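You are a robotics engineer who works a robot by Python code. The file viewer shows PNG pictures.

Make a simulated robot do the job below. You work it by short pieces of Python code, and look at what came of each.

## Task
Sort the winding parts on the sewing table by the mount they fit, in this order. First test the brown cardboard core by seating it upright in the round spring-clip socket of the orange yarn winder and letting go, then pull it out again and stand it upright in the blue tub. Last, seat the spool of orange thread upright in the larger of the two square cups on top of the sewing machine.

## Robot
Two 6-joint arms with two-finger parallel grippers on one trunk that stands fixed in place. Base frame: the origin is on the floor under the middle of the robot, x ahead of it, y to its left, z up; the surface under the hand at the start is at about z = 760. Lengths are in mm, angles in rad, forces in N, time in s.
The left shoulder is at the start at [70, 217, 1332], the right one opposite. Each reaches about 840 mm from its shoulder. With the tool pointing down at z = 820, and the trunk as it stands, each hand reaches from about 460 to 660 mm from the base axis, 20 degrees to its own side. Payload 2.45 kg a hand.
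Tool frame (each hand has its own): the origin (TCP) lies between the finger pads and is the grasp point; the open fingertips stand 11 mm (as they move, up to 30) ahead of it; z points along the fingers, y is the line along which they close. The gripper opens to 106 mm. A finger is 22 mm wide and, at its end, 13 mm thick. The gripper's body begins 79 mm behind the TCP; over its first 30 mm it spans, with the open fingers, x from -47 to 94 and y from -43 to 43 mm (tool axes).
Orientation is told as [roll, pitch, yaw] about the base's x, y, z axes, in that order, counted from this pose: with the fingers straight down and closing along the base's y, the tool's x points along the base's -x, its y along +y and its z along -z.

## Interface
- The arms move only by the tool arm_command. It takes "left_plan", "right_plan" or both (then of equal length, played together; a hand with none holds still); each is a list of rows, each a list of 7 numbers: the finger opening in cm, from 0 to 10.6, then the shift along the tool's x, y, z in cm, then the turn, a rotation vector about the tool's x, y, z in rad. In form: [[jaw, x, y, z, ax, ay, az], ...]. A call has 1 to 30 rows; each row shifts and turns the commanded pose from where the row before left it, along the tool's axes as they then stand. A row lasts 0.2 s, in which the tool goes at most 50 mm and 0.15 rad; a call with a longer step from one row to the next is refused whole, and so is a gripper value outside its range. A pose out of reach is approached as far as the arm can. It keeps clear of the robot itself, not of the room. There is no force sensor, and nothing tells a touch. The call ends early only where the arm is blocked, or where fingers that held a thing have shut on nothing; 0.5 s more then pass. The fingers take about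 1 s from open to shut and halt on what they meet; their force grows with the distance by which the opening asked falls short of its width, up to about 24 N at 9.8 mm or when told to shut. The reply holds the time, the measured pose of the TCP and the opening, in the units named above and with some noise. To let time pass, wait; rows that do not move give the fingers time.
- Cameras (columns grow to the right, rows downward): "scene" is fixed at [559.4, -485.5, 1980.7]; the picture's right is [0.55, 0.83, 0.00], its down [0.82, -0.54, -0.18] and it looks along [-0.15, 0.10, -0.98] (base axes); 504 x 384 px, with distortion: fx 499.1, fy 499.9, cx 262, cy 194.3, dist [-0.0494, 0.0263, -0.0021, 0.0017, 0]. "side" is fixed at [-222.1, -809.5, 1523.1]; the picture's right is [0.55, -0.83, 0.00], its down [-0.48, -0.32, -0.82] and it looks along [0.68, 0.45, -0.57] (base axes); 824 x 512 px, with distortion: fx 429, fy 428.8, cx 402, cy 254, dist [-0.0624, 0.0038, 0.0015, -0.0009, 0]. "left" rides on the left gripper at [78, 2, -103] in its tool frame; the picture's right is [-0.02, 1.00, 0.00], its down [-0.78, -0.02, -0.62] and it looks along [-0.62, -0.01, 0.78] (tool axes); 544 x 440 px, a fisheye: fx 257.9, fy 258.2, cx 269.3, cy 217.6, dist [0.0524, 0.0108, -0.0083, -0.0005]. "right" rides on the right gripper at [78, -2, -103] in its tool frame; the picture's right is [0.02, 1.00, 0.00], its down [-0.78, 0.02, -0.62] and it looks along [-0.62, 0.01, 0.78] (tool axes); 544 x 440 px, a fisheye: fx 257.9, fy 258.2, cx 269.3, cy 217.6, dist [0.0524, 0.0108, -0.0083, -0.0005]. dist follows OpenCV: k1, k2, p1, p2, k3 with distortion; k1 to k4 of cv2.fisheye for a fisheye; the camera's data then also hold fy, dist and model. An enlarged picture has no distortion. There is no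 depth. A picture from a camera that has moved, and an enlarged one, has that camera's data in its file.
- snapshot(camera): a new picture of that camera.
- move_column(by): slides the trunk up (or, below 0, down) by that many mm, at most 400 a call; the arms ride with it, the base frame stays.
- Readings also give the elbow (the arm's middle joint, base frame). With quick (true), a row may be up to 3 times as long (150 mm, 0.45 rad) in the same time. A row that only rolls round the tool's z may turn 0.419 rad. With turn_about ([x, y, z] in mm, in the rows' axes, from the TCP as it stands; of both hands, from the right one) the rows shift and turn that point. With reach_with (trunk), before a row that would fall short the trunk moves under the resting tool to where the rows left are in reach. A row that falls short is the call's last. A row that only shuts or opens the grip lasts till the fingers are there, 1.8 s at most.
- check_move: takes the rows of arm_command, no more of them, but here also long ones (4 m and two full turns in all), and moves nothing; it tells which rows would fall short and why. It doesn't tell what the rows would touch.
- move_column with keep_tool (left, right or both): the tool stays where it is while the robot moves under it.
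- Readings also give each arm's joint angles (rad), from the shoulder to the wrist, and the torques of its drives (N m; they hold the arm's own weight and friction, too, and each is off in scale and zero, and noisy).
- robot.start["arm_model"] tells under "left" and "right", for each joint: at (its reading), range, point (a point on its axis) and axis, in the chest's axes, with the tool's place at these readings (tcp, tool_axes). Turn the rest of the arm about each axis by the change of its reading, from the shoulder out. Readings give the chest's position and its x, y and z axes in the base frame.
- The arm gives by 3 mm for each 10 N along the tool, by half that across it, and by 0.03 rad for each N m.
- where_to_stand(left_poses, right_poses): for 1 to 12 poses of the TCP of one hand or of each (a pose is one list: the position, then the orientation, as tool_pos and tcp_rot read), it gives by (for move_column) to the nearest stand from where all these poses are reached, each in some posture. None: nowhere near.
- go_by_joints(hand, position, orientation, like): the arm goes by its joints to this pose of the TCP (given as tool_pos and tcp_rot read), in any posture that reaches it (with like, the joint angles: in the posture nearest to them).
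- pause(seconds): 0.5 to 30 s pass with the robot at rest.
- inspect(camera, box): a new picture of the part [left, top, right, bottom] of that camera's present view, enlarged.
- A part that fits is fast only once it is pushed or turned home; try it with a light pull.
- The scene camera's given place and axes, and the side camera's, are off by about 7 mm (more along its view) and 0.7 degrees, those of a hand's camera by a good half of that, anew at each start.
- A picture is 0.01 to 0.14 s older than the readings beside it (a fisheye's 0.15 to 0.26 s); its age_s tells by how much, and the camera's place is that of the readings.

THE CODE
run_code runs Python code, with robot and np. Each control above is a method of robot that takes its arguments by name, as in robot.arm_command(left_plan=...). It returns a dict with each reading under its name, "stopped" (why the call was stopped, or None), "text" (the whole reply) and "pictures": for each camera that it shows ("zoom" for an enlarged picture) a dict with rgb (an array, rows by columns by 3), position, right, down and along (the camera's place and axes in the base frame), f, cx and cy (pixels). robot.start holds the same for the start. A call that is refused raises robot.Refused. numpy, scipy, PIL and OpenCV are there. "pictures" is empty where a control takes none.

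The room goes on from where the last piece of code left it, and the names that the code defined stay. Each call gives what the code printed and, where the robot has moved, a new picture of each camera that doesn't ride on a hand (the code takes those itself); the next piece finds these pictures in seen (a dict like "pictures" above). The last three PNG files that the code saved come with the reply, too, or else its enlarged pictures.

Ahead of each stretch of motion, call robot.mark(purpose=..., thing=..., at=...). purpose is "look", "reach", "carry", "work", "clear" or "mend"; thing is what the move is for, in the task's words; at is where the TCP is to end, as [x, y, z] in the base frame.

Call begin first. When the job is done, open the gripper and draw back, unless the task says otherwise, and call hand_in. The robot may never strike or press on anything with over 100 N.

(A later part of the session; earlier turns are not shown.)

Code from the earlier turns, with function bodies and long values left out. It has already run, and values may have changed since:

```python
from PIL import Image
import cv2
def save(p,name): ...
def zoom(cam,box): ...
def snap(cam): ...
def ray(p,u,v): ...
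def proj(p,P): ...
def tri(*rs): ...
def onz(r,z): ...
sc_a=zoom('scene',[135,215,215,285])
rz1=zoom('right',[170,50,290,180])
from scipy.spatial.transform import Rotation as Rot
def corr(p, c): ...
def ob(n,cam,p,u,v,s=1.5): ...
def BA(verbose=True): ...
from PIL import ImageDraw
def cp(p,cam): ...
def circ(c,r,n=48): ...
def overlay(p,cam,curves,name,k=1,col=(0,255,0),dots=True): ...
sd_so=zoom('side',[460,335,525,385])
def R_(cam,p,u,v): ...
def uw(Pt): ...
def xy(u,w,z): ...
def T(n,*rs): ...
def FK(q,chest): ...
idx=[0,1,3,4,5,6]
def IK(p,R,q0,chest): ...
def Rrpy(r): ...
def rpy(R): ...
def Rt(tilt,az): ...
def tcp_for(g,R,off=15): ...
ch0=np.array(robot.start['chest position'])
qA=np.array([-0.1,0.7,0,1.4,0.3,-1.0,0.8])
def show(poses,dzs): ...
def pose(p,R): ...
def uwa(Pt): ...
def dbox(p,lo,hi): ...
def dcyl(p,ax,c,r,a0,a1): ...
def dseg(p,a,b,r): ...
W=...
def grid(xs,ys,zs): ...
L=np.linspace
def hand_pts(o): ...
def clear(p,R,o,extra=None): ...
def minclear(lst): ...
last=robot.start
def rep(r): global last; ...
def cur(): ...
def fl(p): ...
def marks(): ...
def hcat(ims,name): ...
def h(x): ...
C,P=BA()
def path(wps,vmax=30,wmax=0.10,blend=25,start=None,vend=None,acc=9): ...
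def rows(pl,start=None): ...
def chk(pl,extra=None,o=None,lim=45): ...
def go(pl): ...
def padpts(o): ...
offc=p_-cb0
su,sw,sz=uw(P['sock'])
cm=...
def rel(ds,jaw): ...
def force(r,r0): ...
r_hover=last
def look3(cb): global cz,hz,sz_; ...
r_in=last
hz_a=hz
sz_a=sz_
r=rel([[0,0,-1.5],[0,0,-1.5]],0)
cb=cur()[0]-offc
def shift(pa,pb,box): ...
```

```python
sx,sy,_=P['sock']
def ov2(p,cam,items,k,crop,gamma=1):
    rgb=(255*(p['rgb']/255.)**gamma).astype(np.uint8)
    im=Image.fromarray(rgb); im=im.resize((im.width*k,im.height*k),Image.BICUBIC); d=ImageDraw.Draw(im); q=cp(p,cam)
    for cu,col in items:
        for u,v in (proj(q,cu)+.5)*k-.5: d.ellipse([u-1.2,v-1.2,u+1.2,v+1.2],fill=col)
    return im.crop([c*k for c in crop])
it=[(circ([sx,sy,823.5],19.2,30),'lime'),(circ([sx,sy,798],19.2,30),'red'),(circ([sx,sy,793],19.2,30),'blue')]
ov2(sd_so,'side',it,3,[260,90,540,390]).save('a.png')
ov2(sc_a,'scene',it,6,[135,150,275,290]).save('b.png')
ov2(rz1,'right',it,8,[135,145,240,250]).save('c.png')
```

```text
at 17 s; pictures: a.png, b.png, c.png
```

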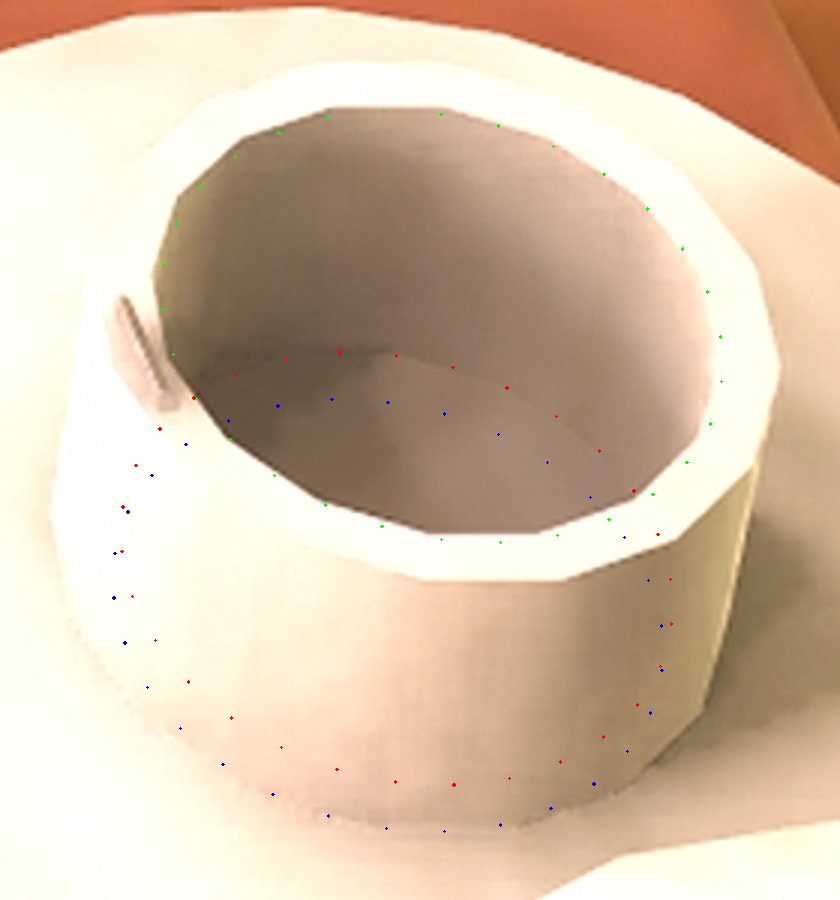

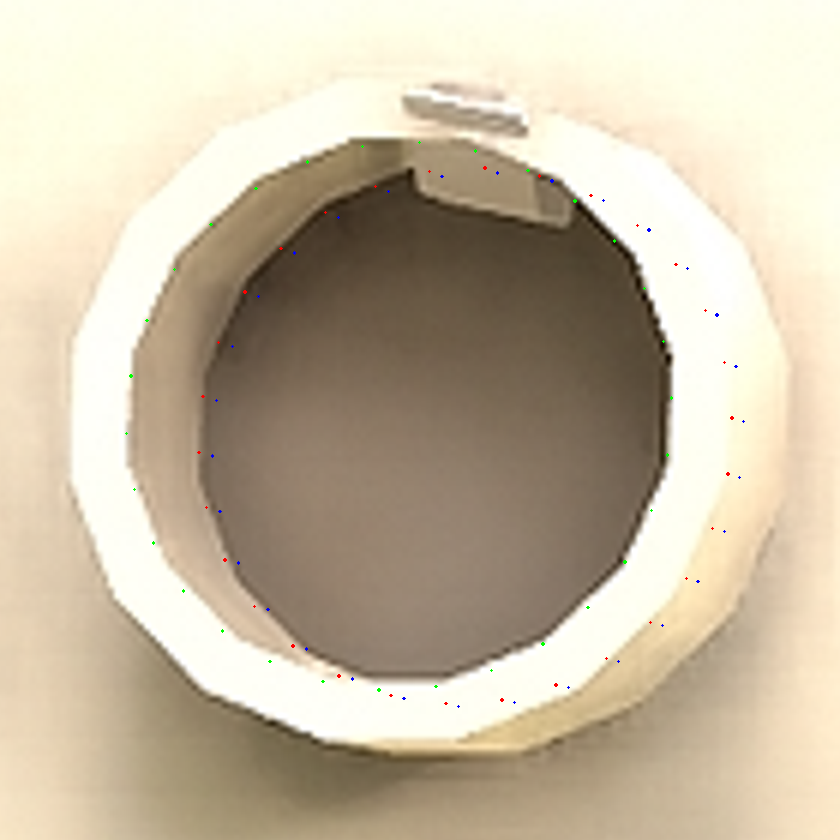

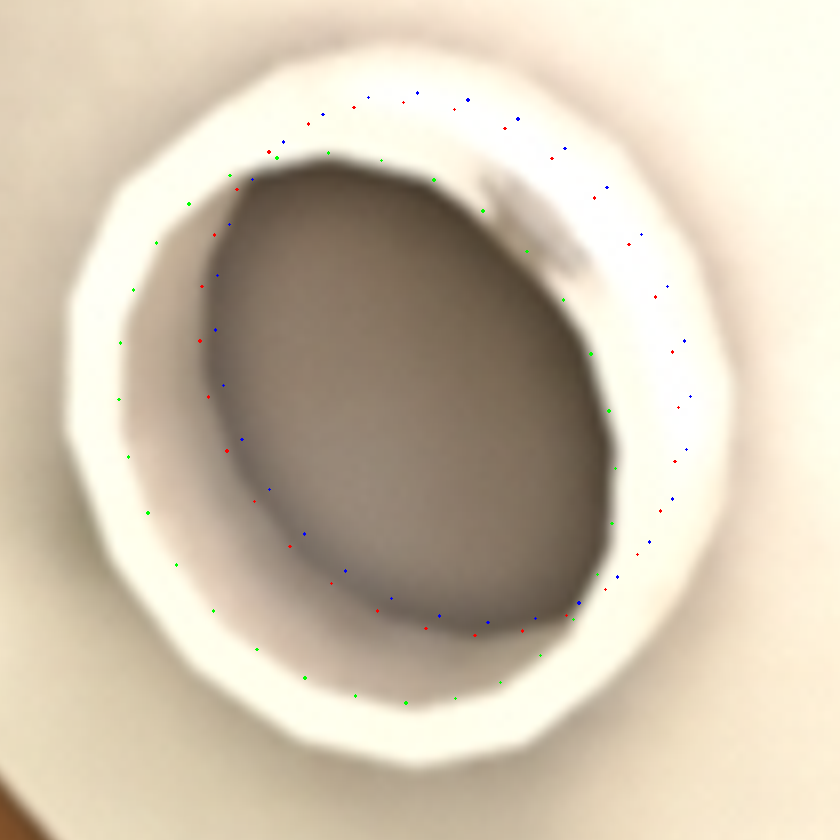

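```python
p_,R_c=cur(); print(clear(p_,R_c,62))
robot.mark(purpose='clear',thing='brown cardboard core, seated in the socket',at=fl(p_))
r=rep(robot.arm_command(right_plan=[[0,*[float(x) for x in R_c.T@np.array([0,0,2.5])/10],0,0,0],[6.2,0,0,0,0,0,0]]))
rep(robot.pause(seconds=2))
cb=np.array([sx,sy,798.]); look3(cb)
```

```text
{'wheel': 117, 'pillar': 151, 'arm': 233, 'mbase': 154, 'guide': 28, 'winder': 48, 'socket': 24, 'housing': 11, 'tub': 91, 'table': 89, 'cab': 419, 'wall': 231}
t 18.1 stopped None pos [382.8, -623.6, 875.5] uw [-170.3  711.6  875.5] rot [0.0, -0.526, -0.783] open 62.1
  q [-0.201, 0.777, 0.0, 1.11, 0.534, -0.602, 0.679] tq [4.53, 15.13, -0.21, 3.86, -0.36, 0.53, 0.0] chest [4.5, -3.3, 1453.1]
t 20.1 stopped None pos [382.7, -623.6, 875.5] uw [-170.3  711.6  875.5] rot [0.0, -0.527, -0.783] open 62.1
  q [-0.201, 0.777, 0.0, 1.11, 0.534, -0.602, 0.677] tq [5.06, 14.64, -0.19, 3.54, -0.26, 0.59, -0.07] chest [4.4, -3.1, 1453.1]
at 20 s; pictures: scene, side, a.png, b.png, c.png
```

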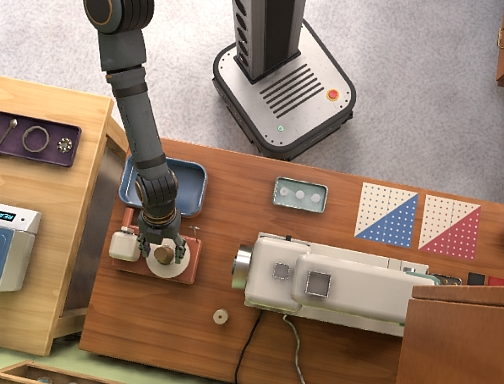

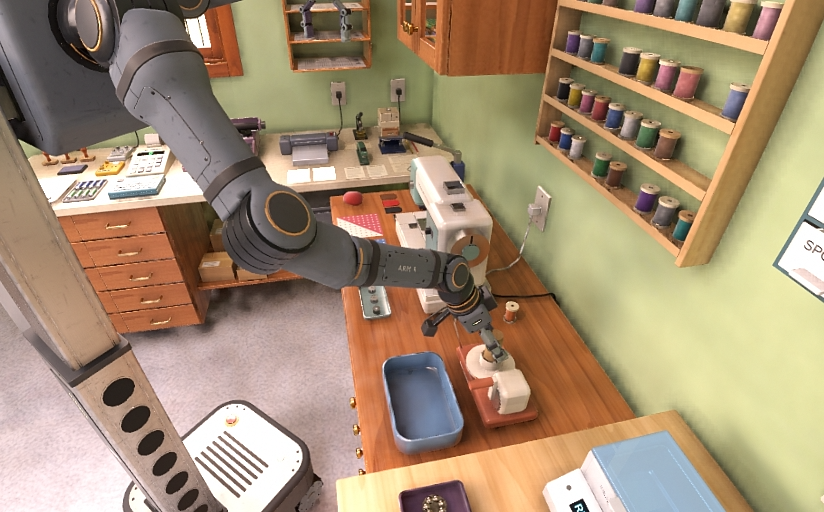

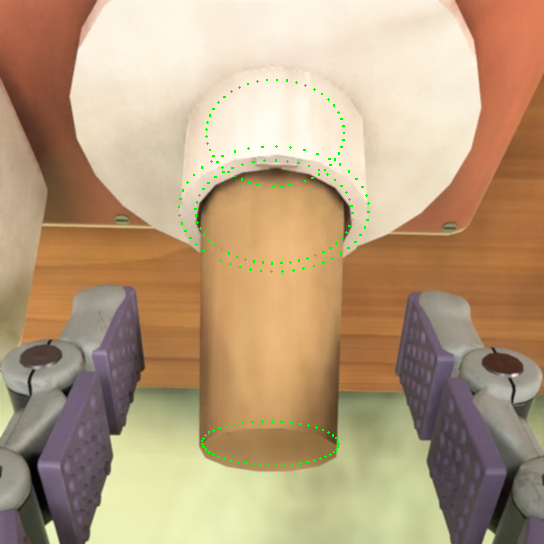

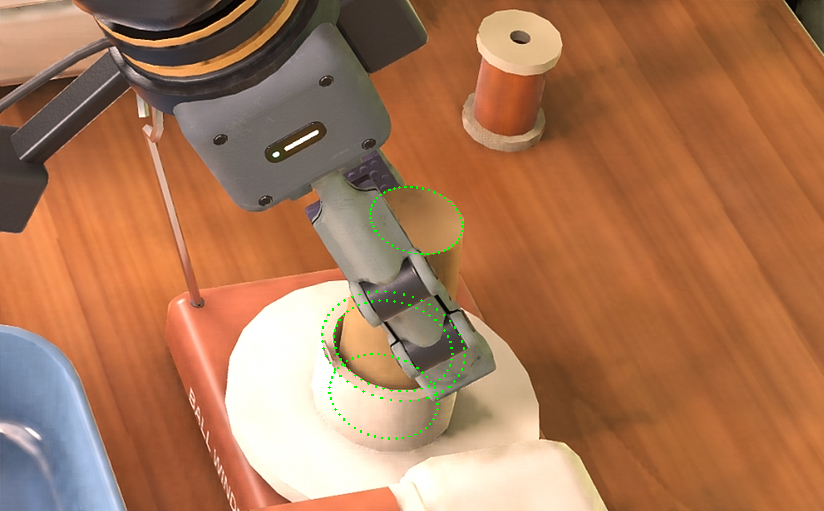

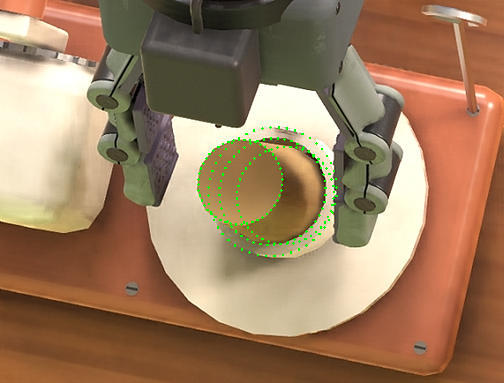

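```python
r_free=last; p_,R_c=cur()
robot.mark(purpose='reach',thing='brown cardboard core',at=fl(p_))
rep(robot.arm_command(right_plan=[[0,0,0,0,0,0,0]]))
p_,R_c=cur(); offc=(p_+np.array(r_free['right_tool_pos']))/2-np.array([sx,sy,798.]); print(offc)
look3(p_-offc); hz_a=hz; sz_a=sz_
robot.mark(purpose='work',thing='pull the brown cardboard core out of the socket',at=fl(p_+[0,0,42]))
r=rel([[0,0,1.5],[0,0,2],[0,0,2.5]],0); print(force(r,r_free))
cb=cur()[0]-offc; print(uw(cb)); look3(cb)
print('hand in side',shift(sz_a,sz_,[230,70,380,190]),'winder',shift(sz_a,sz_,[160,270,240,400]),'rim in hand',shift(hz_a,hz,[225,138,325,175]),'core in hand',shift(hz_a,hz,[205,405,335,480]))
```

```text
t 21.1 stopped None pos [383.9, -623.8, 876.4] uw [-169.6  712.6  876.4] rot [0.0, -0.526, -0.783] open 31.4
  q [-0.195, 0.775, 0.0, 1.107, 0.538, -0.602, 0.672] tq [4.82, 13.46, -0.22, 2.84, -0.11, 0.36, -0.11] chest [4.4, -3.0, 1453.2]
[-5.02703663  6.68653566 77.95      ]
t 22.1 stopped None pos [383.0, -622.4, 879.4] uw [-169.3  710.9  879.4] rot [0.0, -0.524, -0.784] open 31.4
  q [-0.215, 0.791, 0.0, 1.136, 0.541, -0.618, 0.693] tq [5.92, 16.48, -0.39, 4.44, -0.39, 0.67, -0.06] chest [4.3, -3.4, 1453.1]
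[ 2.3 -1.5 -7. ]
[-170.5  719.2  801.4]
hand in side (-0.3, -12.3, 0.94) winder (0.1, -0.0, 1.0) rim in hand (0.3, -10.2, 0.99) core in hand (0.2, -0.2, 0.99)
at 22 s; pictures: scene, side, a.png, b.png, c.png
```

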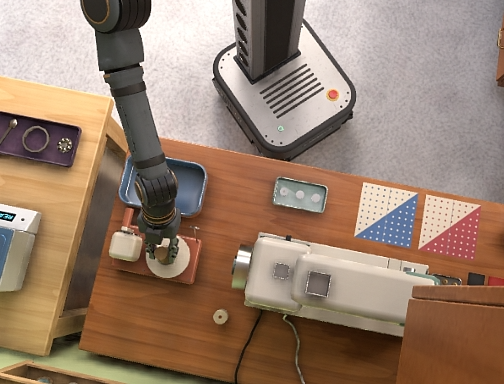

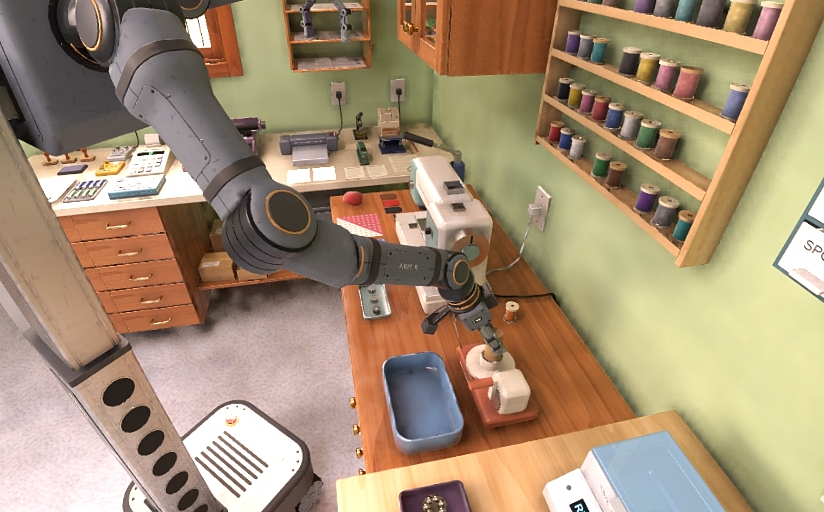

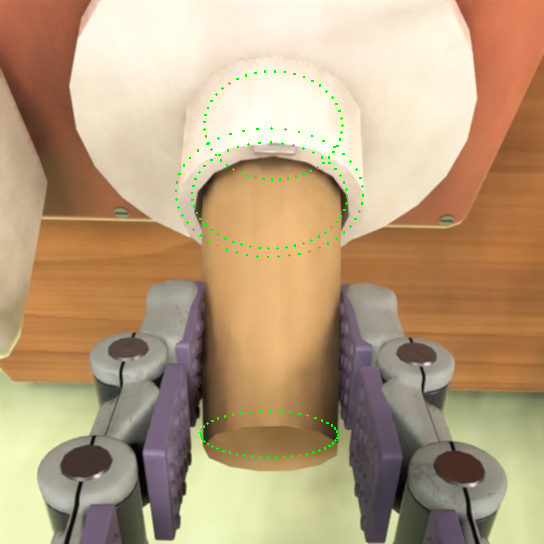

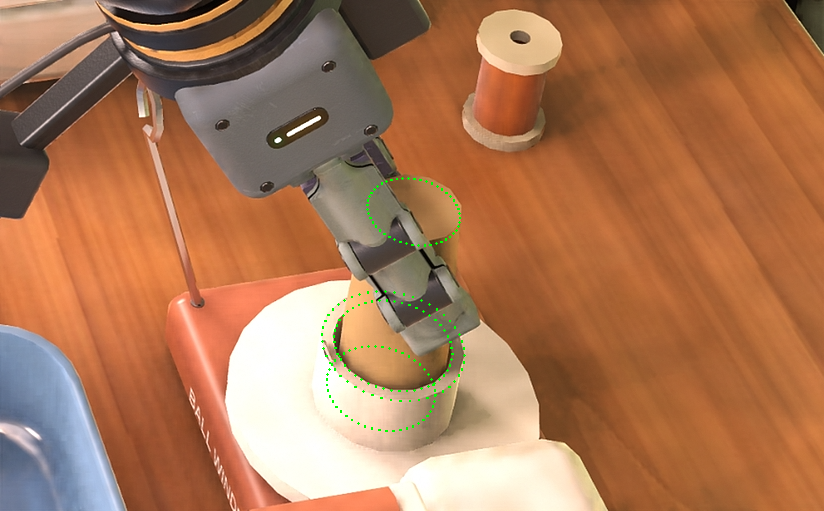

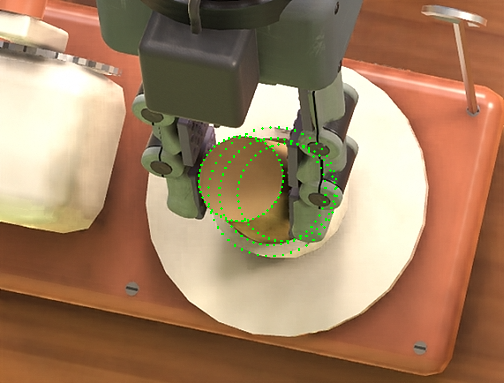

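```python
p_,R_c=cur()
offt=R_c.T@(np.array([-5.2,6.9,77.3]))   # TCP minus core foot, in tool axes
corepts=(np.vstack([circ([0,0,z],r,16) for z,r in((0,18),(20,18),(50,16.5),(85,14.5))]))@R_c-offt
Rb=Rot.from_euler('z',-17,degrees=True).as_matrix()@R_c
cbn=p_-R_c@offt; u0,w0,_=uw(cbn)
wp=[(xy(u0,w0,848),R_c),(xy(-198,557,840),Rb),(xy(-198,557,766),Rb)]
pl=path([(w+R@offt,R,0) for w,R in wp],vmax=24,blend=22,acc=5)
chk(pl[4:],extra=corepts) if False else None
q=last['right_joint angles']
for p,R,j in pl:
    q,e=IK(p,R,q,np.array(last['chest position'])); c=clear(p,R,31,corepts); print(uw(p-R@offt),q.round(2),round(e,1),{k:v for k,v in c.items() if v<30})
print(robot.check_move(right_plan=rows(pl))['text'])
```

```text
[-170.5  719.5  805.4] [-0.2   0.79  0.    1.12  0.55 -0.62  0.68] 0.0 {'winder': 5, 'socket': -8, 'housing': 24}
[-170.5  719.5  813.3] [-0.22  0.81  0.    1.16  0.55 -0.63  0.7 ] 0.0 {'winder': 13, 'socket': -8, 'housing': 26}
[-170.5  719.5  826. ] [-0.26  0.85  0.    1.22  0.57 -0.65  0.75] 0.0 {'winder': 26, 'socket': 1, 'housing': 29}
[-171.   716.1  839.7] [-0.32  0.9   0.    1.29  0.58 -0.67  0.81] 0.0 {'socket': 15}
[-173.5  702.1  846.9] [-0.41  0.95  0.    1.38  0.54 -0.69  0.96] 0.0 {'socket': 22}
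[-177.2  680.1  846.1] [-0.5   0.98  0.    1.47  0.47 -0.7   1.13] 0.0 {'guide': 28, 'socket': 21, 'housing': 29}
[-181.   657.8  845. ] [-0.58  1.    0.    1.54  0.4  -0.72  1.29] 0.0 {'guide': 28, 'housing': 28}
[-184.7  635.6  843.9] [-0.66  1.02  0.    1.61  0.33 -0.74  1.44] 0.0 {}
[-188.5  613.3  842.8] [-0.73  1.04  0.    1.68  0.27 -0.77  1.57] 0.0 {}
[-192.3  590.9  841.7] [-0.79  1.04  0.    1.74  0.21 -0.81  1.69] 0.0 {}
[-195.9  569.8  839.4] [-0.83  1.03  0.    1.78  0.16 -0.84  1.77] 0.0 {}
[-197.8  558.4  827.9] [-0.81  0.95  0.    1.77  0.12 -0.86  1.74] 0.0 {}
[-198.   557.   807.2] [-0.74  0.83  0.    1.69  0.08 -0.83  1.65] 0.0 {}
[-198.   557.   789.9] [-0.69  0.76  0.    1.62  0.05 -0.8   1.58] 0.0 {}
[-198.   557.   777.2] [-0.65  0.71  0.    1.57  0.03 -0.78  1.54] 0.0 {'table': 18}
[-198.   557.   769.3] [-0.63  0.68  0.    1.54  0.01 -0.76  1.52] 0.0 {'table': 10}
[-198.  557.  766.] [-0.62  0.67  0.    1.52  0.01 -0.75  1.51] 0.0 {'table': 7}
every row is in reach
at 22 s; pictures: scene, side
```

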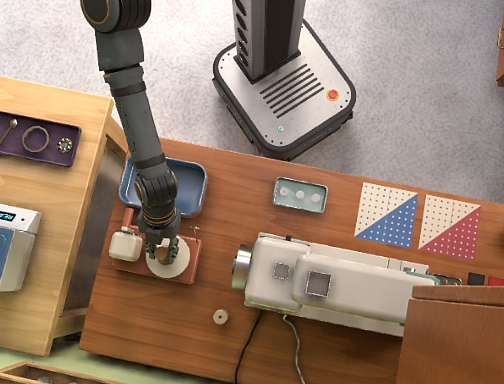

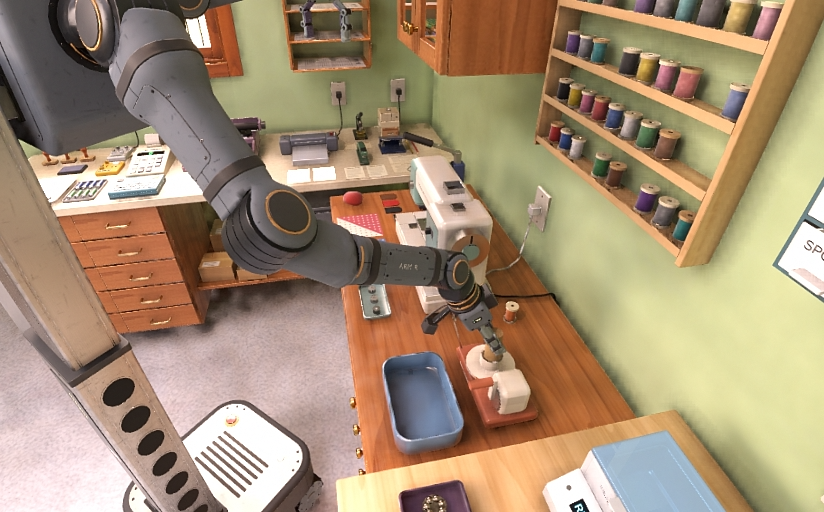

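```python
wp=[(xy(u0,w0,852),R_c),(xy(-198,557,838),Rb),(xy(-198,557,765),Rb)]
pl=path([(w+R@offt,R,0) for w,R in wp],vmax=24,blend=20,acc=4.5)
robot.mark(purpose='carry',thing='brown cardboard core to the blue tub',at=fl(xy(-198,557,762)+Rb@offt))
go(pl); r_h=last
p_,R_c=cur(); cb=p_-R_c@offt; print(uw(cb))
def look_tub(cb):
    global hz,sz_,cz
    m=cm(cb)[:2]
    hz=zoom('right',[190,70,350,270]); overlay(hz,'right',m,'a.png',k=1)
    sz_=zoom('side',[375,335,475,455]); overlay(sz_,'side',m,'b.png',k=1)
    cz=zoom('scene',[115,140,215,225]); overlay(cz,'scene',m,'c.png',k=1)
hz_a=hz; look_tub(cb); print('core in hand',shift(hz_a,hz,[205,405,335,480]))
```

```text
t 26.0 stopped None pos [251.2, -527.8, 844.0] uw [-195.6  550.8  844. ] rot [0.003, -0.523, -1.084] open 31.4
  q [-0.63, 0.677, 0.0, 1.536, 0.007, -0.759, 1.527] tq [0.68, 9.26, -0.03, 3.25, -0.59, 0.13, -0.11] chest [3.0, -3.1, 1452.5]
[-199.   558.6  766.7]
core in hand (0.5, 1.0, 0.72)
at 26 s; pictures: scene, side, a.png, b.png, c.png
```

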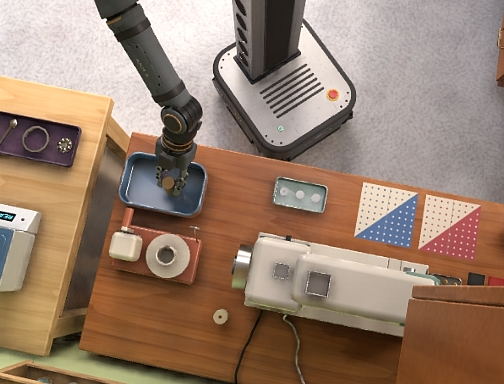

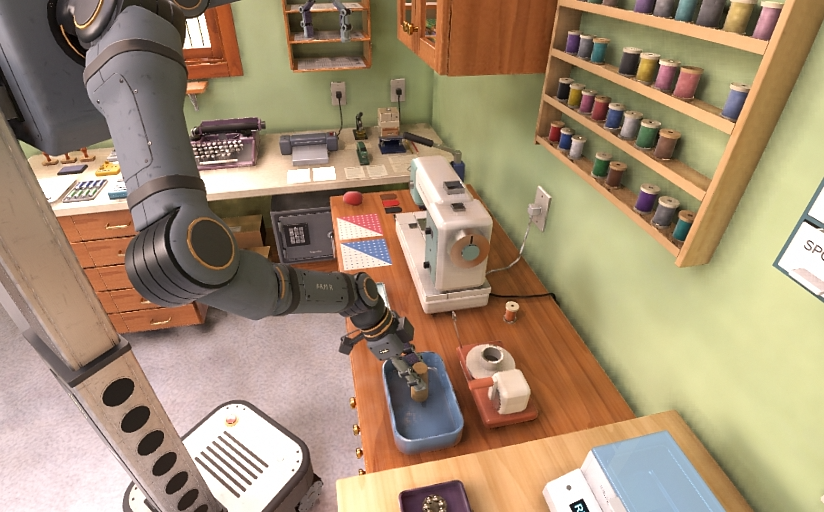

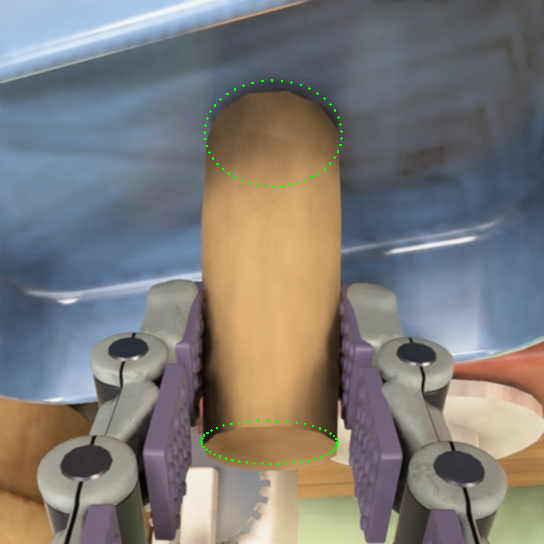

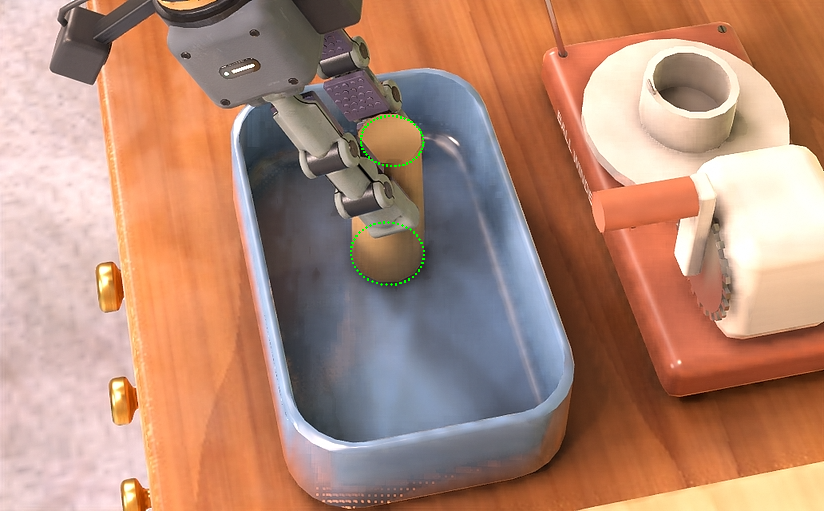

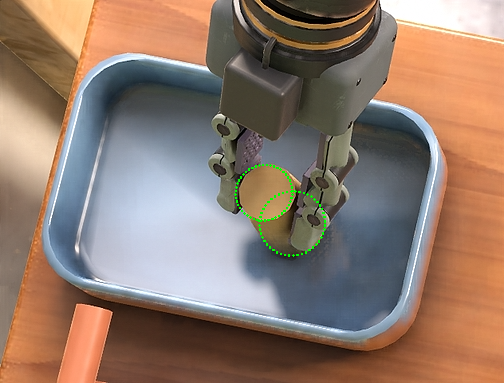

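```python
hz_a=hz; sz_a=sz_
r=rel([[0,0,-2.5],[0,0,-2],[0,0,-1.5]],0); print(force(r,r_h))
p_,R_c=cur(); cb=p_-R_c@offt; print(uw(cb)); look_tub(cb)
print('core in hand',shift(hz_a,hz,[205,405,335,480]),'core in side',shift(sz_a,sz_,[355,110,425,200]))
```

```text
t 27.0 stopped None pos [251.6, -526.4, 840.5] uw [-194.3  550.1  840.5] rot [0.001, -0.529, -1.082] open 31.4
  q [-0.618, 0.663, 0.0, 1.517, -0.007, -0.749, 1.522] tq [-0.4, 6.94, -0.04, 2.73, 0.15, 0.08, -0.06] chest [2.4, -1.7, 1453.0]
[ 0.2 -2.1  5.7]
[-198.   558.3  763.2]
core in hand (-0.9, 0.7, 0.95) core in side (0.2, 4.6, 0.94)
at 27 s; pictures: scene, side, a.png, b.png, c.png
```

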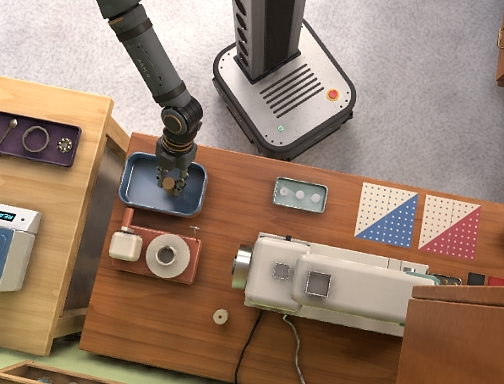

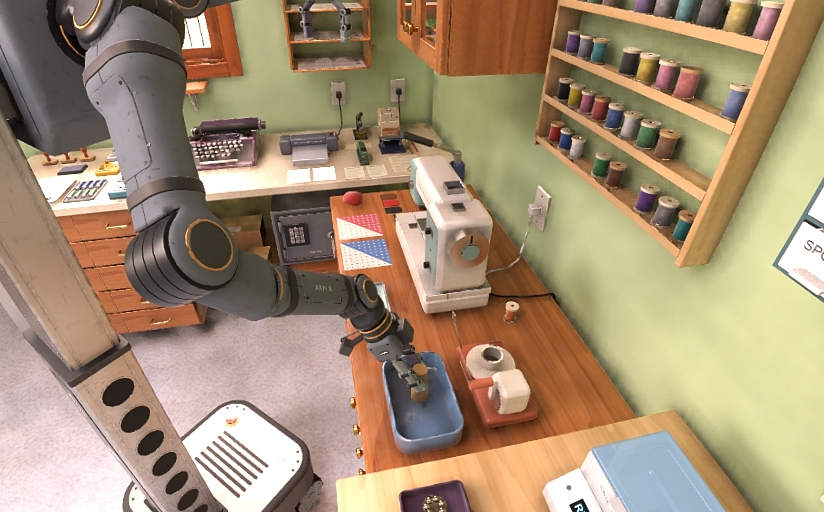

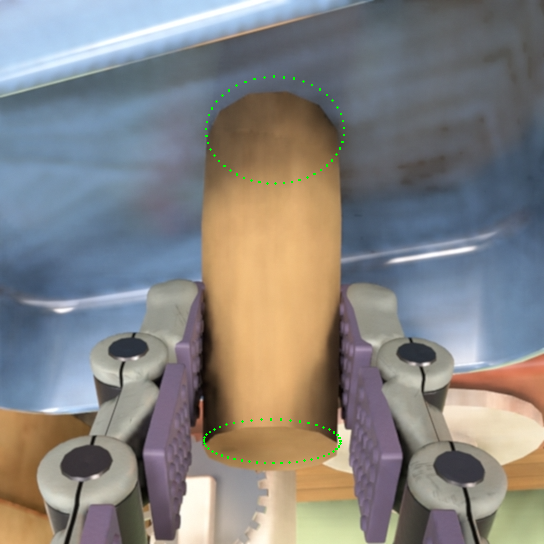

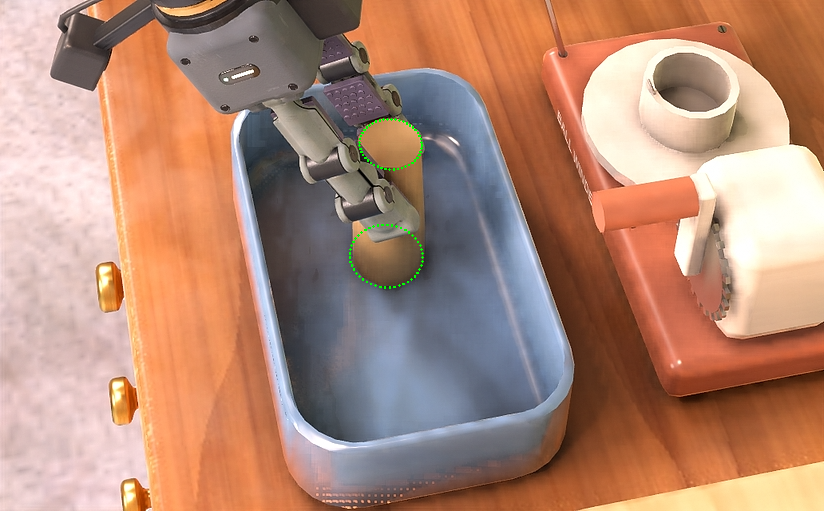

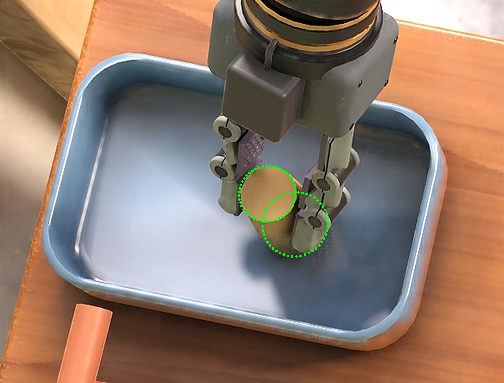

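```python
def armclear(q,ch):
    pts_=FK(q,ch)[2]; X=np.vstack([L(pts_[3],pts_[4],4),L(pts_[4],pts_[5],8)]); rr=np.r_[[70,65,60,55],[48]*8]
    X=uwa(X); return {k:round(float((f(X)-rr).min())) for k,f in W.items()}
gs=np.array([*P['spool'][:2],801.5]); print(uw(gs))
for tilt in (20,25,30):
  for az in (-20,-10,0,10):
    R=Rt(tilt,az); p=tcp_for(gs,R,17)
    for dz in (-70,-110):
        q,e=IK(p,R,qA,ch0+[0,0,dz]); c=clear(p,R,56); a=armclear(q,ch0+[0,0,dz])
        print(tilt,az,dz,q.round(2),round(e,1),{k:v for k,v in c.items() if v<35},{k:v for k,v in a.items() if v<50})
```

```text
[-20.3 833.  801.5]
20 -20 -70 [ 0.67  0.67  0.    0.6   0.59 -1.07 -0.22] 0.0 {'wheel': 3, 'pillar': 21, 'mbase': 13, 'table': 28} {'wheel': 13, 'pillar': 41}
20 -20 -110 [ 0.61  0.72  0.    0.79  0.62 -1.2  -0.14] 0.0 {'wheel': 3, 'pillar': 21, 'mbase': 13, 'table': 28} {'wheel': 13, 'pillar': 41}
20 -10 -70 [ 0.73  0.68  0.    0.5   0.66 -1.06 -0.48] 0.0 {'wheel': 11, 'pillar': 23, 'mbase': 12, 'table': 28} {'wheel': 25}
20 -10 -110 [ 0.64  0.73  0.    0.72  0.69 -1.19 -0.38] 0.0 {'wheel': 11, 'pillar': 23, 'mbase': 12, 'table': 28} {'wheel': 25}
20 0 -70 [ 0.93  0.67  0.    0.19  0.67 -1.   -0.81] 0.3 {'wheel': 19, 'pillar': 23, 'mbase': 12, 'table': 28} {'wheel': 37}
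20 0 -110 [ 0.71  0.73  0.    0.62  0.74 -1.2  -0.63] 0.0 {'wheel': 19, 'pillar': 23, 'mbase': 12, 'table': 28} {'wheel': 38}
20 10 -70 [ 0.92  0.69  0.    0.19  0.72 -1.03 -1.01] 7.4 {'wheel': 22, 'pillar': 24, 'mbase': 17, 'table': 28} {'wheel': 45}
20 10 -110 [ 0.84  0.73  0.    0.42  0.74 -1.19 -0.91] 0.0 {'wheel': 22, 'pillar': 24, 'mbase': 17, 'table': 28} {'wheel': 47}
25 -20 -70 [ 0.52  0.7   0.    0.77  0.66 -1.01 -0.16] 0.0 {'wheel': 2, 'pillar': 21, 'mbase': 13, 'table': 27} {'wheel': 16, 'pillar': 49}
25 -20 -110 [ 0.48  0.75  0.    0.92  0.69 -1.12 -0.08] 0.0 {'wheel': 2, 'pillar': 21, 'mbase': 13, 'table': 27} {'wheel': 16, 'pillar': 49}
25 -10 -70 [ 0.57  0.71  0.    0.69  0.77 -1.01 -0.43] 0.0 {'wheel': 11, 'pillar': 23, 'mbase': 12, 'table': 27} {'wheel': 32}
25 -10 -110 [ 0.51  0.77  0.    0.86  0.79 -1.12 -0.33] 0.0 {'wheel': 11, 'pillar': 23, 'mbase': 12, 'table': 27} {'wheel': 32}
25 0 -70 [ 0.66  0.71  0.    0.54  0.85 -1.02 -0.72] 0.0 {'wheel': 18, 'pillar': 23, 'mbase': 13, 'guide': 34, 'table': 27} {'wheel': 46}
25 0 -110 [ 0.57  0.77  0.    0.75  0.87 -1.13 -0.6 ] 0.0 {'wheel': 18, 'pillar': 23, 'mbase': 13, 'guide': 34, 'table': 27} {'wheel': 46}
25 10 -70 [ 0.89  0.7   0.    0.19  0.85 -1.   -1.09] 2.0 {'wheel': 22, 'pillar': 25, 'mbase': 18, 'table': 27} {}
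25 10 -110 [ 0.69  0.77  0.    0.59  0.9  -1.16 -0.88] 0.0 {'wheel': 22, 'pillar': 25, 'mbase': 18, 'table': 27} {}
30 -20 -70 [ 0.41  0.72  0.    0.89  0.71 -0.92 -0.11] 0.0 {'wheel': 2, 'pillar': 21, 'mbase': 14, 'guide': 30, 'table': 27} {'wheel': 20}
30 -20 -110 [ 0.37  0.79  0.    1.03  0.74 -1.02 -0.03] 0.0 {'wheel': 2, 'pillar': 21, 'mbase': 14, 'guide': 30, 'table': 27} {'wheel': 20}
30 -10 -70 [ 0.45  0.74  0.    0.8   0.86 -0.93 -0.4 ] 0.0 {'wheel': 11, 'pillar': 24, 'mbase': 11, 'guide': 27, 'socket': 29, 'table': 27} {'wheel': 38}
30 -10 -110 [ 0.4   0.81  0.    0.96  0.88 -1.01 -0.3 ] 0.0 {'wheel': 11, 'pillar': 24, 'mbase': 11, 'guide': 27, 'socket': 29, 'table': 27} {'wheel': 38}
30 0 -70 [ 0.53  0.75  0.    0.66  0.98 -0.96 -0.71] 0.0 {'wheel': 17, 'pillar': 23, 'mbase': 14, 'guide': 28, 'socket': 34, 'table': 27} {}
30 0 -110 [ 0.46  0.81  0.    0.85  0.99 -1.04 -0.59] 0.0 {'wheel': 17, 'pillar': 23, 'mbase': 14, 'guide': 28, 'socket': 34, 'table': 27} {}
30 10 -70 [ 0.72  0.73  0.    0.38  1.02 -1.   -1.08] 0.0 {'wheel': 25, 'pillar': 27, 'mbase': 18, 'table': 27} {}
30 10 -110 [ 0.58  0.8   0.    0.68  1.05 -1.1  -0.89] 0.0 {'wheel': 25, 'pillar': 27, 'mbase': 18, 'table': 27} {}
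at 27 s; pictures: none, as the robot has not moved
```

```python
Rs_=Rt(28,7); pg=tcp_for(gs,Rs_,17); DZ=-92
chn=np.array(last['chest position']); chl=ch0+[0,0,DZ]
def trace(pl,q,ch,o,extra=None,lim=35):
    for p,R,j in pl:
        q,e=IK(p,R,q,ch); c=clear(p,R,o,extra); a=armclear(q,ch); print(uw(p),q.round(2),round(e,1),{k:v for k,v in c.items() if v<lim},{k:v for k,v in a.items() if v<lim+15})
    return q
W['core']=lambda p:dcyl(p,2,[-198,558.5],16,762,848)
p_,R_c=cur()
mid=xy(-85,770,960)
pl=path([(p_+[0,0,1.5]-30*R_c[:,2]+[0,0,45],R_c,56),(xy(-140,660,960),Rt(29,-32),56),(mid,Rs_,56)],vmax=34,wmax=.13,blend=35,acc=9)
q=trace(pl,last['right_joint angles'],chn,56)
print('column')
for dz in L(120,DZ,6):
    q,e=IK(mid,Rs_,q,ch0+[0,0,dz]); print(dz,q.round(2),round(e,1),min(armclear(q,ch0+[0,0,dz]).values()))
print('approach')
pl2=path([(tcp_for(gs,Rs_,17+70),Rs_,56),(pg,Rs_,56)],start=(mid,Rs_),vmax=28,acc=7)
q=trace(pl2,q,chl,56)
print('carry')
cup=np.mean([P['B%d'%i] for i in range(4)],0); print(cup,uw(cup))
sb0=np.array([*P['spool'][:2],758.5]); offs=pg-sb0
sppts=(np.vstack([circ(sb0+[0,0,z],16.3,16) for z in(0,22,45)])-pg)@Rs_
cu,cw,_=uw(cup)
wp=[xy(-30,828,860),xy(-25,815,1060),xy(60,770,1088),xy(cu,cw,1080),xy(cu,cw,1058)]
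pl3=path([(w+offs,Rs_,0) for w in wp],start=(pg,Rs_),vmax=34,blend=45,acc=8)
q=trace(pl3,q,chl,32,sppts)
```

```text
[-193.9  548.9  846.6] [-0.62  0.68  0.    1.53  0.01 -0.76  1.52] 0.0 {'core': 11} {}
[-193.   545.9  861.5] [-0.67  0.73  0.    1.6   0.03 -0.8   1.57] 0.0 {'core': 11} {}
[-191.5  541.5  885. ] [-0.75  0.82  0.    1.71  0.05 -0.84  1.66] 0.0 {'core': 15} {}
[-186.3  546.8  910.3] [-0.82  0.95  0.    1.8   0.11 -0.87  1.74] 0.0 {'core': 33} {}
[-176.4  569.4  925.7] [-0.84  1.09  0.    1.8   0.18 -0.79  1.71] 0.0 {} {}
[-164.5  599.   936.9] [-0.81  1.17  0.    1.76  0.28 -0.7   1.58] 0.0 {'guide': 31} {}
[-152.6  628.6  948.1] [-0.76  1.22  0.    1.7   0.42 -0.62  1.37] 0.0 {'guide': 24} {}
[-141.1  656.2  956.7] [-0.67  1.21  0.    1.62  0.62 -0.56  1.04] 0.0 {'guide': 25} {}
[-130.2  679.6  960. ] [-0.55  1.14  0.    1.52  0.83 -0.56  0.64] 0.0 {} {}
[-119.8  700.5  960. ] [-0.4   1.07  0.    1.41  1.01 -0.6   0.23] 0.0 {} {}
[-109.3  721.4  960. ] [-0.25  1.    0.    1.27  1.15 -0.68 -0.14] 0.0 {} {}
[-99.1 741.8 960. ] [-0.08  0.93  0.    1.11  1.23 -0.77 -0.46] 0.0 {} {}
[-91.6 756.7 960. ] [ 0.07  0.88  0.    0.97  1.25 -0.85 -0.67] 0.0 {} {}
[-86.9 766.1 960. ] [ 0.17  0.85  0.    0.86  1.25 -0.9  -0.81] 0.0 {} {}
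[-85. 770. 960.] [ 0.21  0.84  0.    0.81  1.25 -0.92 -0.86] 0.0 {} {}
column
120.0 [ 0.2   0.84  0.    0.83  1.25 -0.92 -0.85] 0.0 160
77.6 [ 0.09  0.95  0.    1.02  1.3  -0.95 -0.71] 0.0 160
35.2 [ 0.01  1.07  0.    1.15  1.38 -0.96 -0.6 ] 0.0 160
-7.199999999999989 [-0.08  1.22  0.    1.25  1.5  -0.95 -0.52] 0.0 160
-49.599999999999994 [-0.22  1.43  0.    1.33  1.71 -0.87 -0.48] 0.0 160
-92.0 [-0.26  1.57  0.    1.33  1.87 -0.89 -0.49] 7.5 150
approach
[-83.5 771.8 956.1] [-0.28  1.57  0.    1.33  1.87 -0.87 -0.49] 5.1 {} {}
[-79.7 776.1 946.7] [-0.2   1.48  0.    1.33  1.75 -0.9  -0.46] 0.0 {} {}
[-73.8 783.  931.8] [ 0.01  1.28  0.    1.28  1.5  -1.06 -0.47] 0.0 {} {}
[-65.7 792.5 911.4] [ 0.16  1.13  0.    1.19  1.34 -1.13 -0.52] 0.0 {'wheel': 34} {}
[-56.8 802.6 889.2] [ 0.27  1.02  0.    1.08  1.22 -1.16 -0.59] 0.0 {'wheel': 31} {}
[-47.6 811.4 866.8] [ 0.37  0.93  0.    0.97  1.13 -1.15 -0.66] 0.0 {'wheel': 27} {}
[-38.8 818.5 845.7] [ 0.46  0.85  0.    0.85  1.06 -1.13 -0.73] 0.0 {'wheel': 25, 'pillar': 34, 'mbase': 25} {}
[-32.3 823.5 830.2] [ 0.53  0.8   0.    0.74  1.01 -1.1  -0.79] 0.0 {'wheel': 21, 'pillar': 29, 'mbase': 20} {}
[-28.3 826.7 820.5] [ 0.59  0.78  0.    0.65  0.99 -1.08 -0.83] 0.0 {'wheel': 22, 'pillar': 26, 'mbase': 18, 'table': 31} {}
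[-26.6 828.  816.5] [ 0.61  0.76  0.    0.61  0.98 -1.07 -0.85] 0.0 {'wheel': 21, 'pillar': 25, 'mbase': 18, 'table': 27} {}
carry
[ 622.2690864  -396.21272242 1052.10508466] [ 159.8  720.2 1052.1]
[-27.1 827.8 822. ] [ 0.6   0.77  0.    0.65  0.98 -1.08 -0.83] 0.0 {'wheel': 21, 'pillar': 34, 'mbase': 26, 'table': 5} {}
[-28.4 827.1 835.2] [ 0.56  0.8   0.    0.72  0.99 -1.11 -0.79] 0.0 {'wheel': 21, 'mbase': 30, 'table': 18} {}
[-30.4 826.1 856.2] [ 0.53  0.84  0.    0.81  1.02 -1.16 -0.73] 0.0 {'wheel': 25, 'mbase': 32} {}
[-33.  824.7 884.9] [ 0.49  0.89  0.    0.91  1.05 -1.21 -0.67] 0.0 {'wheel': 28} {}
[-34.9 822.9 918. ] [ 0.48  0.94  0.    1.    1.08 -1.26 -0.61] 0.0 {'wheel': 33} {}
[-35.4 820.9 951.2] [ 0.48  0.99  0.    1.06  1.11 -1.32 -0.56] 0.0 {'wheel': 33} {}
[-34.6 818.8 984.3] [ 0.5   1.03  0.    1.11  1.12 -1.38 -0.52] 0.0 {'wheel': 30} {}
[ -33.8  816.6 1017.5] [ 0.54  1.06  0.    1.15  1.13 -1.44 -0.48] 0.0 {} {}
[ -33.   814.5 1050.6] [ 0.61  1.07  0.    1.17  1.11 -1.52 -0.46] 0.0 {} {}
[ -31.6  812.1 1083.3] [ 0.69  1.07  0.    1.18  1.08 -1.6  -0.45] 0.0 {} {}
[ -22.5  806.  1109.3] [ 0.76  1.05  0.    1.21  1.05 -1.67 -0.42] 0.0 {} {}
[  -3.2  795.3 1126.4] [ 0.8   1.01  0.    1.26  1.01 -1.73 -0.37] 0.0 {} {}
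[  24.3  780.7 1136.1] [ 0.82  0.96  0.    1.33  0.96 -1.77 -0.3 ] 0.0 {} {}
[  52.9  765.8 1141.9] [ 0.85  0.89  0.    1.38  0.9  -1.82 -0.24] 0.0 {} {}
[  82.1  751.  1143.4] [ 0.86  0.81  0.    1.43  0.84 -1.86 -0.19] 0.0 {} {}
[ 111.7  736.1 1141.4] [ 0.87  0.72  0.    1.47  0.76 -1.89 -0.16] 0.0 {} {}
[ 137.5  723.3 1139.3] [ 0.88  0.64  0.    1.5   0.69 -1.91 -0.13] 0.0 {} {}
[ 152.3  715.9 1133.5] [ 0.87  0.6   0.    1.51  0.65 -1.91 -0.12] 0.0 {} {}
[ 153.5  715.3 1121.5] [ 0.84  0.6   0.    1.52  0.65 -1.89 -0.12] 0.0 {'arm': 27} {}
[ 153.5  715.3 1116. ] [ 0.83  0.6   0.    1.53  0.65 -1.88 -0.11] 0.0 {'pillar': 30, 'arm': 22} {}
at 27 s; pictures: none, as the robot has not moved
```

```python
for m_,Rm in ((xy(-70,786,940),Rs_),(xy(-62,785,945),Rt(28,0)),(xy(-64,790,950),Rs_)):
    q=qA
    for dz in (120,10,DZ):
        q,e=IK(m_,Rm,q,ch0+[0,0,dz]); print(uw(m_),dz,q.round(2),round(e,1))
    print({k:v for k,v in clear(m_,Rm,56).items() if v<60})
```

```text
[-70. 786. 940.] 120 [ 0.44  0.75  0.    0.54  1.16 -0.9  -1.02] 0.0
[-70. 786. 940.] 10 [ 0.16  0.99  0.    1.07  1.27 -1.04 -0.63] 0.0
[-70. 786. 940.] -92 [ 0.06  1.26  0.    1.27  1.47 -1.09 -0.46] 0.0
{'wheel': 33}
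[-62. 785. 945.] 120 [ 0.33  0.75  0.    0.72  1.09 -0.87 -0.74] 0.0
[-62. 785. 945.] 10 [ 0.12  1.    0.    1.16  1.19 -1.01 -0.41] 0.0
[-62. 785. 945.] -92 [ 0.03  1.29  0.    1.35  1.4  -1.06 -0.25] 0.0
{'wheel': 21, 'pillar': 52}
[-64. 790. 950.] 120 [ 0.43  0.75  0.    0.58  1.14 -0.92 -0.98] 0.0
[-64. 790. 950.] 10 [ 0.19  0.99  0.    1.07  1.25 -1.07 -0.62] 0.0
[-64. 790. 950.] -92 [ 0.13  1.23  0.    1.26  1.42 -1.15 -0.46] 0.0
{'wheel': 27, 'pillar': 56}
at 27 s; pictures: none, as the robot has not moved
```

```python
p_,R_c=cur(); mid=xy(-72,786,940)
up=p_-30*R_c[:,2]+[0,0,48]
robot.mark(purpose='clear',thing='brown cardboard core, standing in the blue tub',at=fl(up))
rep(robot.arm_command(right_plan=[[5.6,0,0,0,0,0,0]]))
pl=path([(up,R_c,56),(xy(-140,655,972),Rt(29,-34),56),(mid,Rs_,56)],vmax=34,wmax=.13,blend=35,acc=9)
m=minclear([clear(p,R,56) for p,R,j in pl]); print(m); t_=robot.check_move(right_plan=rows(pl))['text']; print(t_)
if m['guide']>20 and m['wheel']>20 and 'every row' in t_:
    robot.mark(purpose='reach',thing='spool of orange thread',at=fl(pg))
    go(pl); print('target',mid)
    s_=zoom('side',[375,335,475,455]); overlay(s_,'side',cm(xy(-198,558.5,763))[:2],'b.png')
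    h5=snap('right'); overlay(h5,'right',[circ(P['spool'],16.3)],'a.png',k=2)
```

```text
t 27.9 stopped None pos [251.6, -527.4, 838.5] uw [-195.   550.8  838.5] rot [0.002, -0.525, -1.08] open 56.3
  q [-0.614, 0.658, 0.0, 1.51, -0.009, -0.745, 1.517] tq [-0.05, 9.97, -0.01, 3.83, -0.48, 0.05, -0.04] chest [3.4, -2.2, 1452.1]
{'wheel': 35, 'pillar': 64, 'arm': 145, 'mbase': 111, 'guide': 33, 'winder': 86, 'socket': 103, 'housing': 70, 'tub': 37, 'table': 55, 'cab': 370, 'wall': 100, 'core': 11}
every row is in reach
t 32.5 stopped None pos [504.2, -607.0, 939.4] uw [-72.7 785.7 939.4] rot [0.006, -0.487, 0.114] open 55.9
  q [0.363, 0.766, 0.0, 0.625, 1.185, -0.902, -0.967] tq [10.19, 15.53, -0.14, 5.23, 0.58, 0.4, -0.01] chest [4.9, -2.1, 1451.2]
target [ 504.87424177 -606.69761826  940.        ]
at 32 s; pictures: scene, side, b.png, a.png
```

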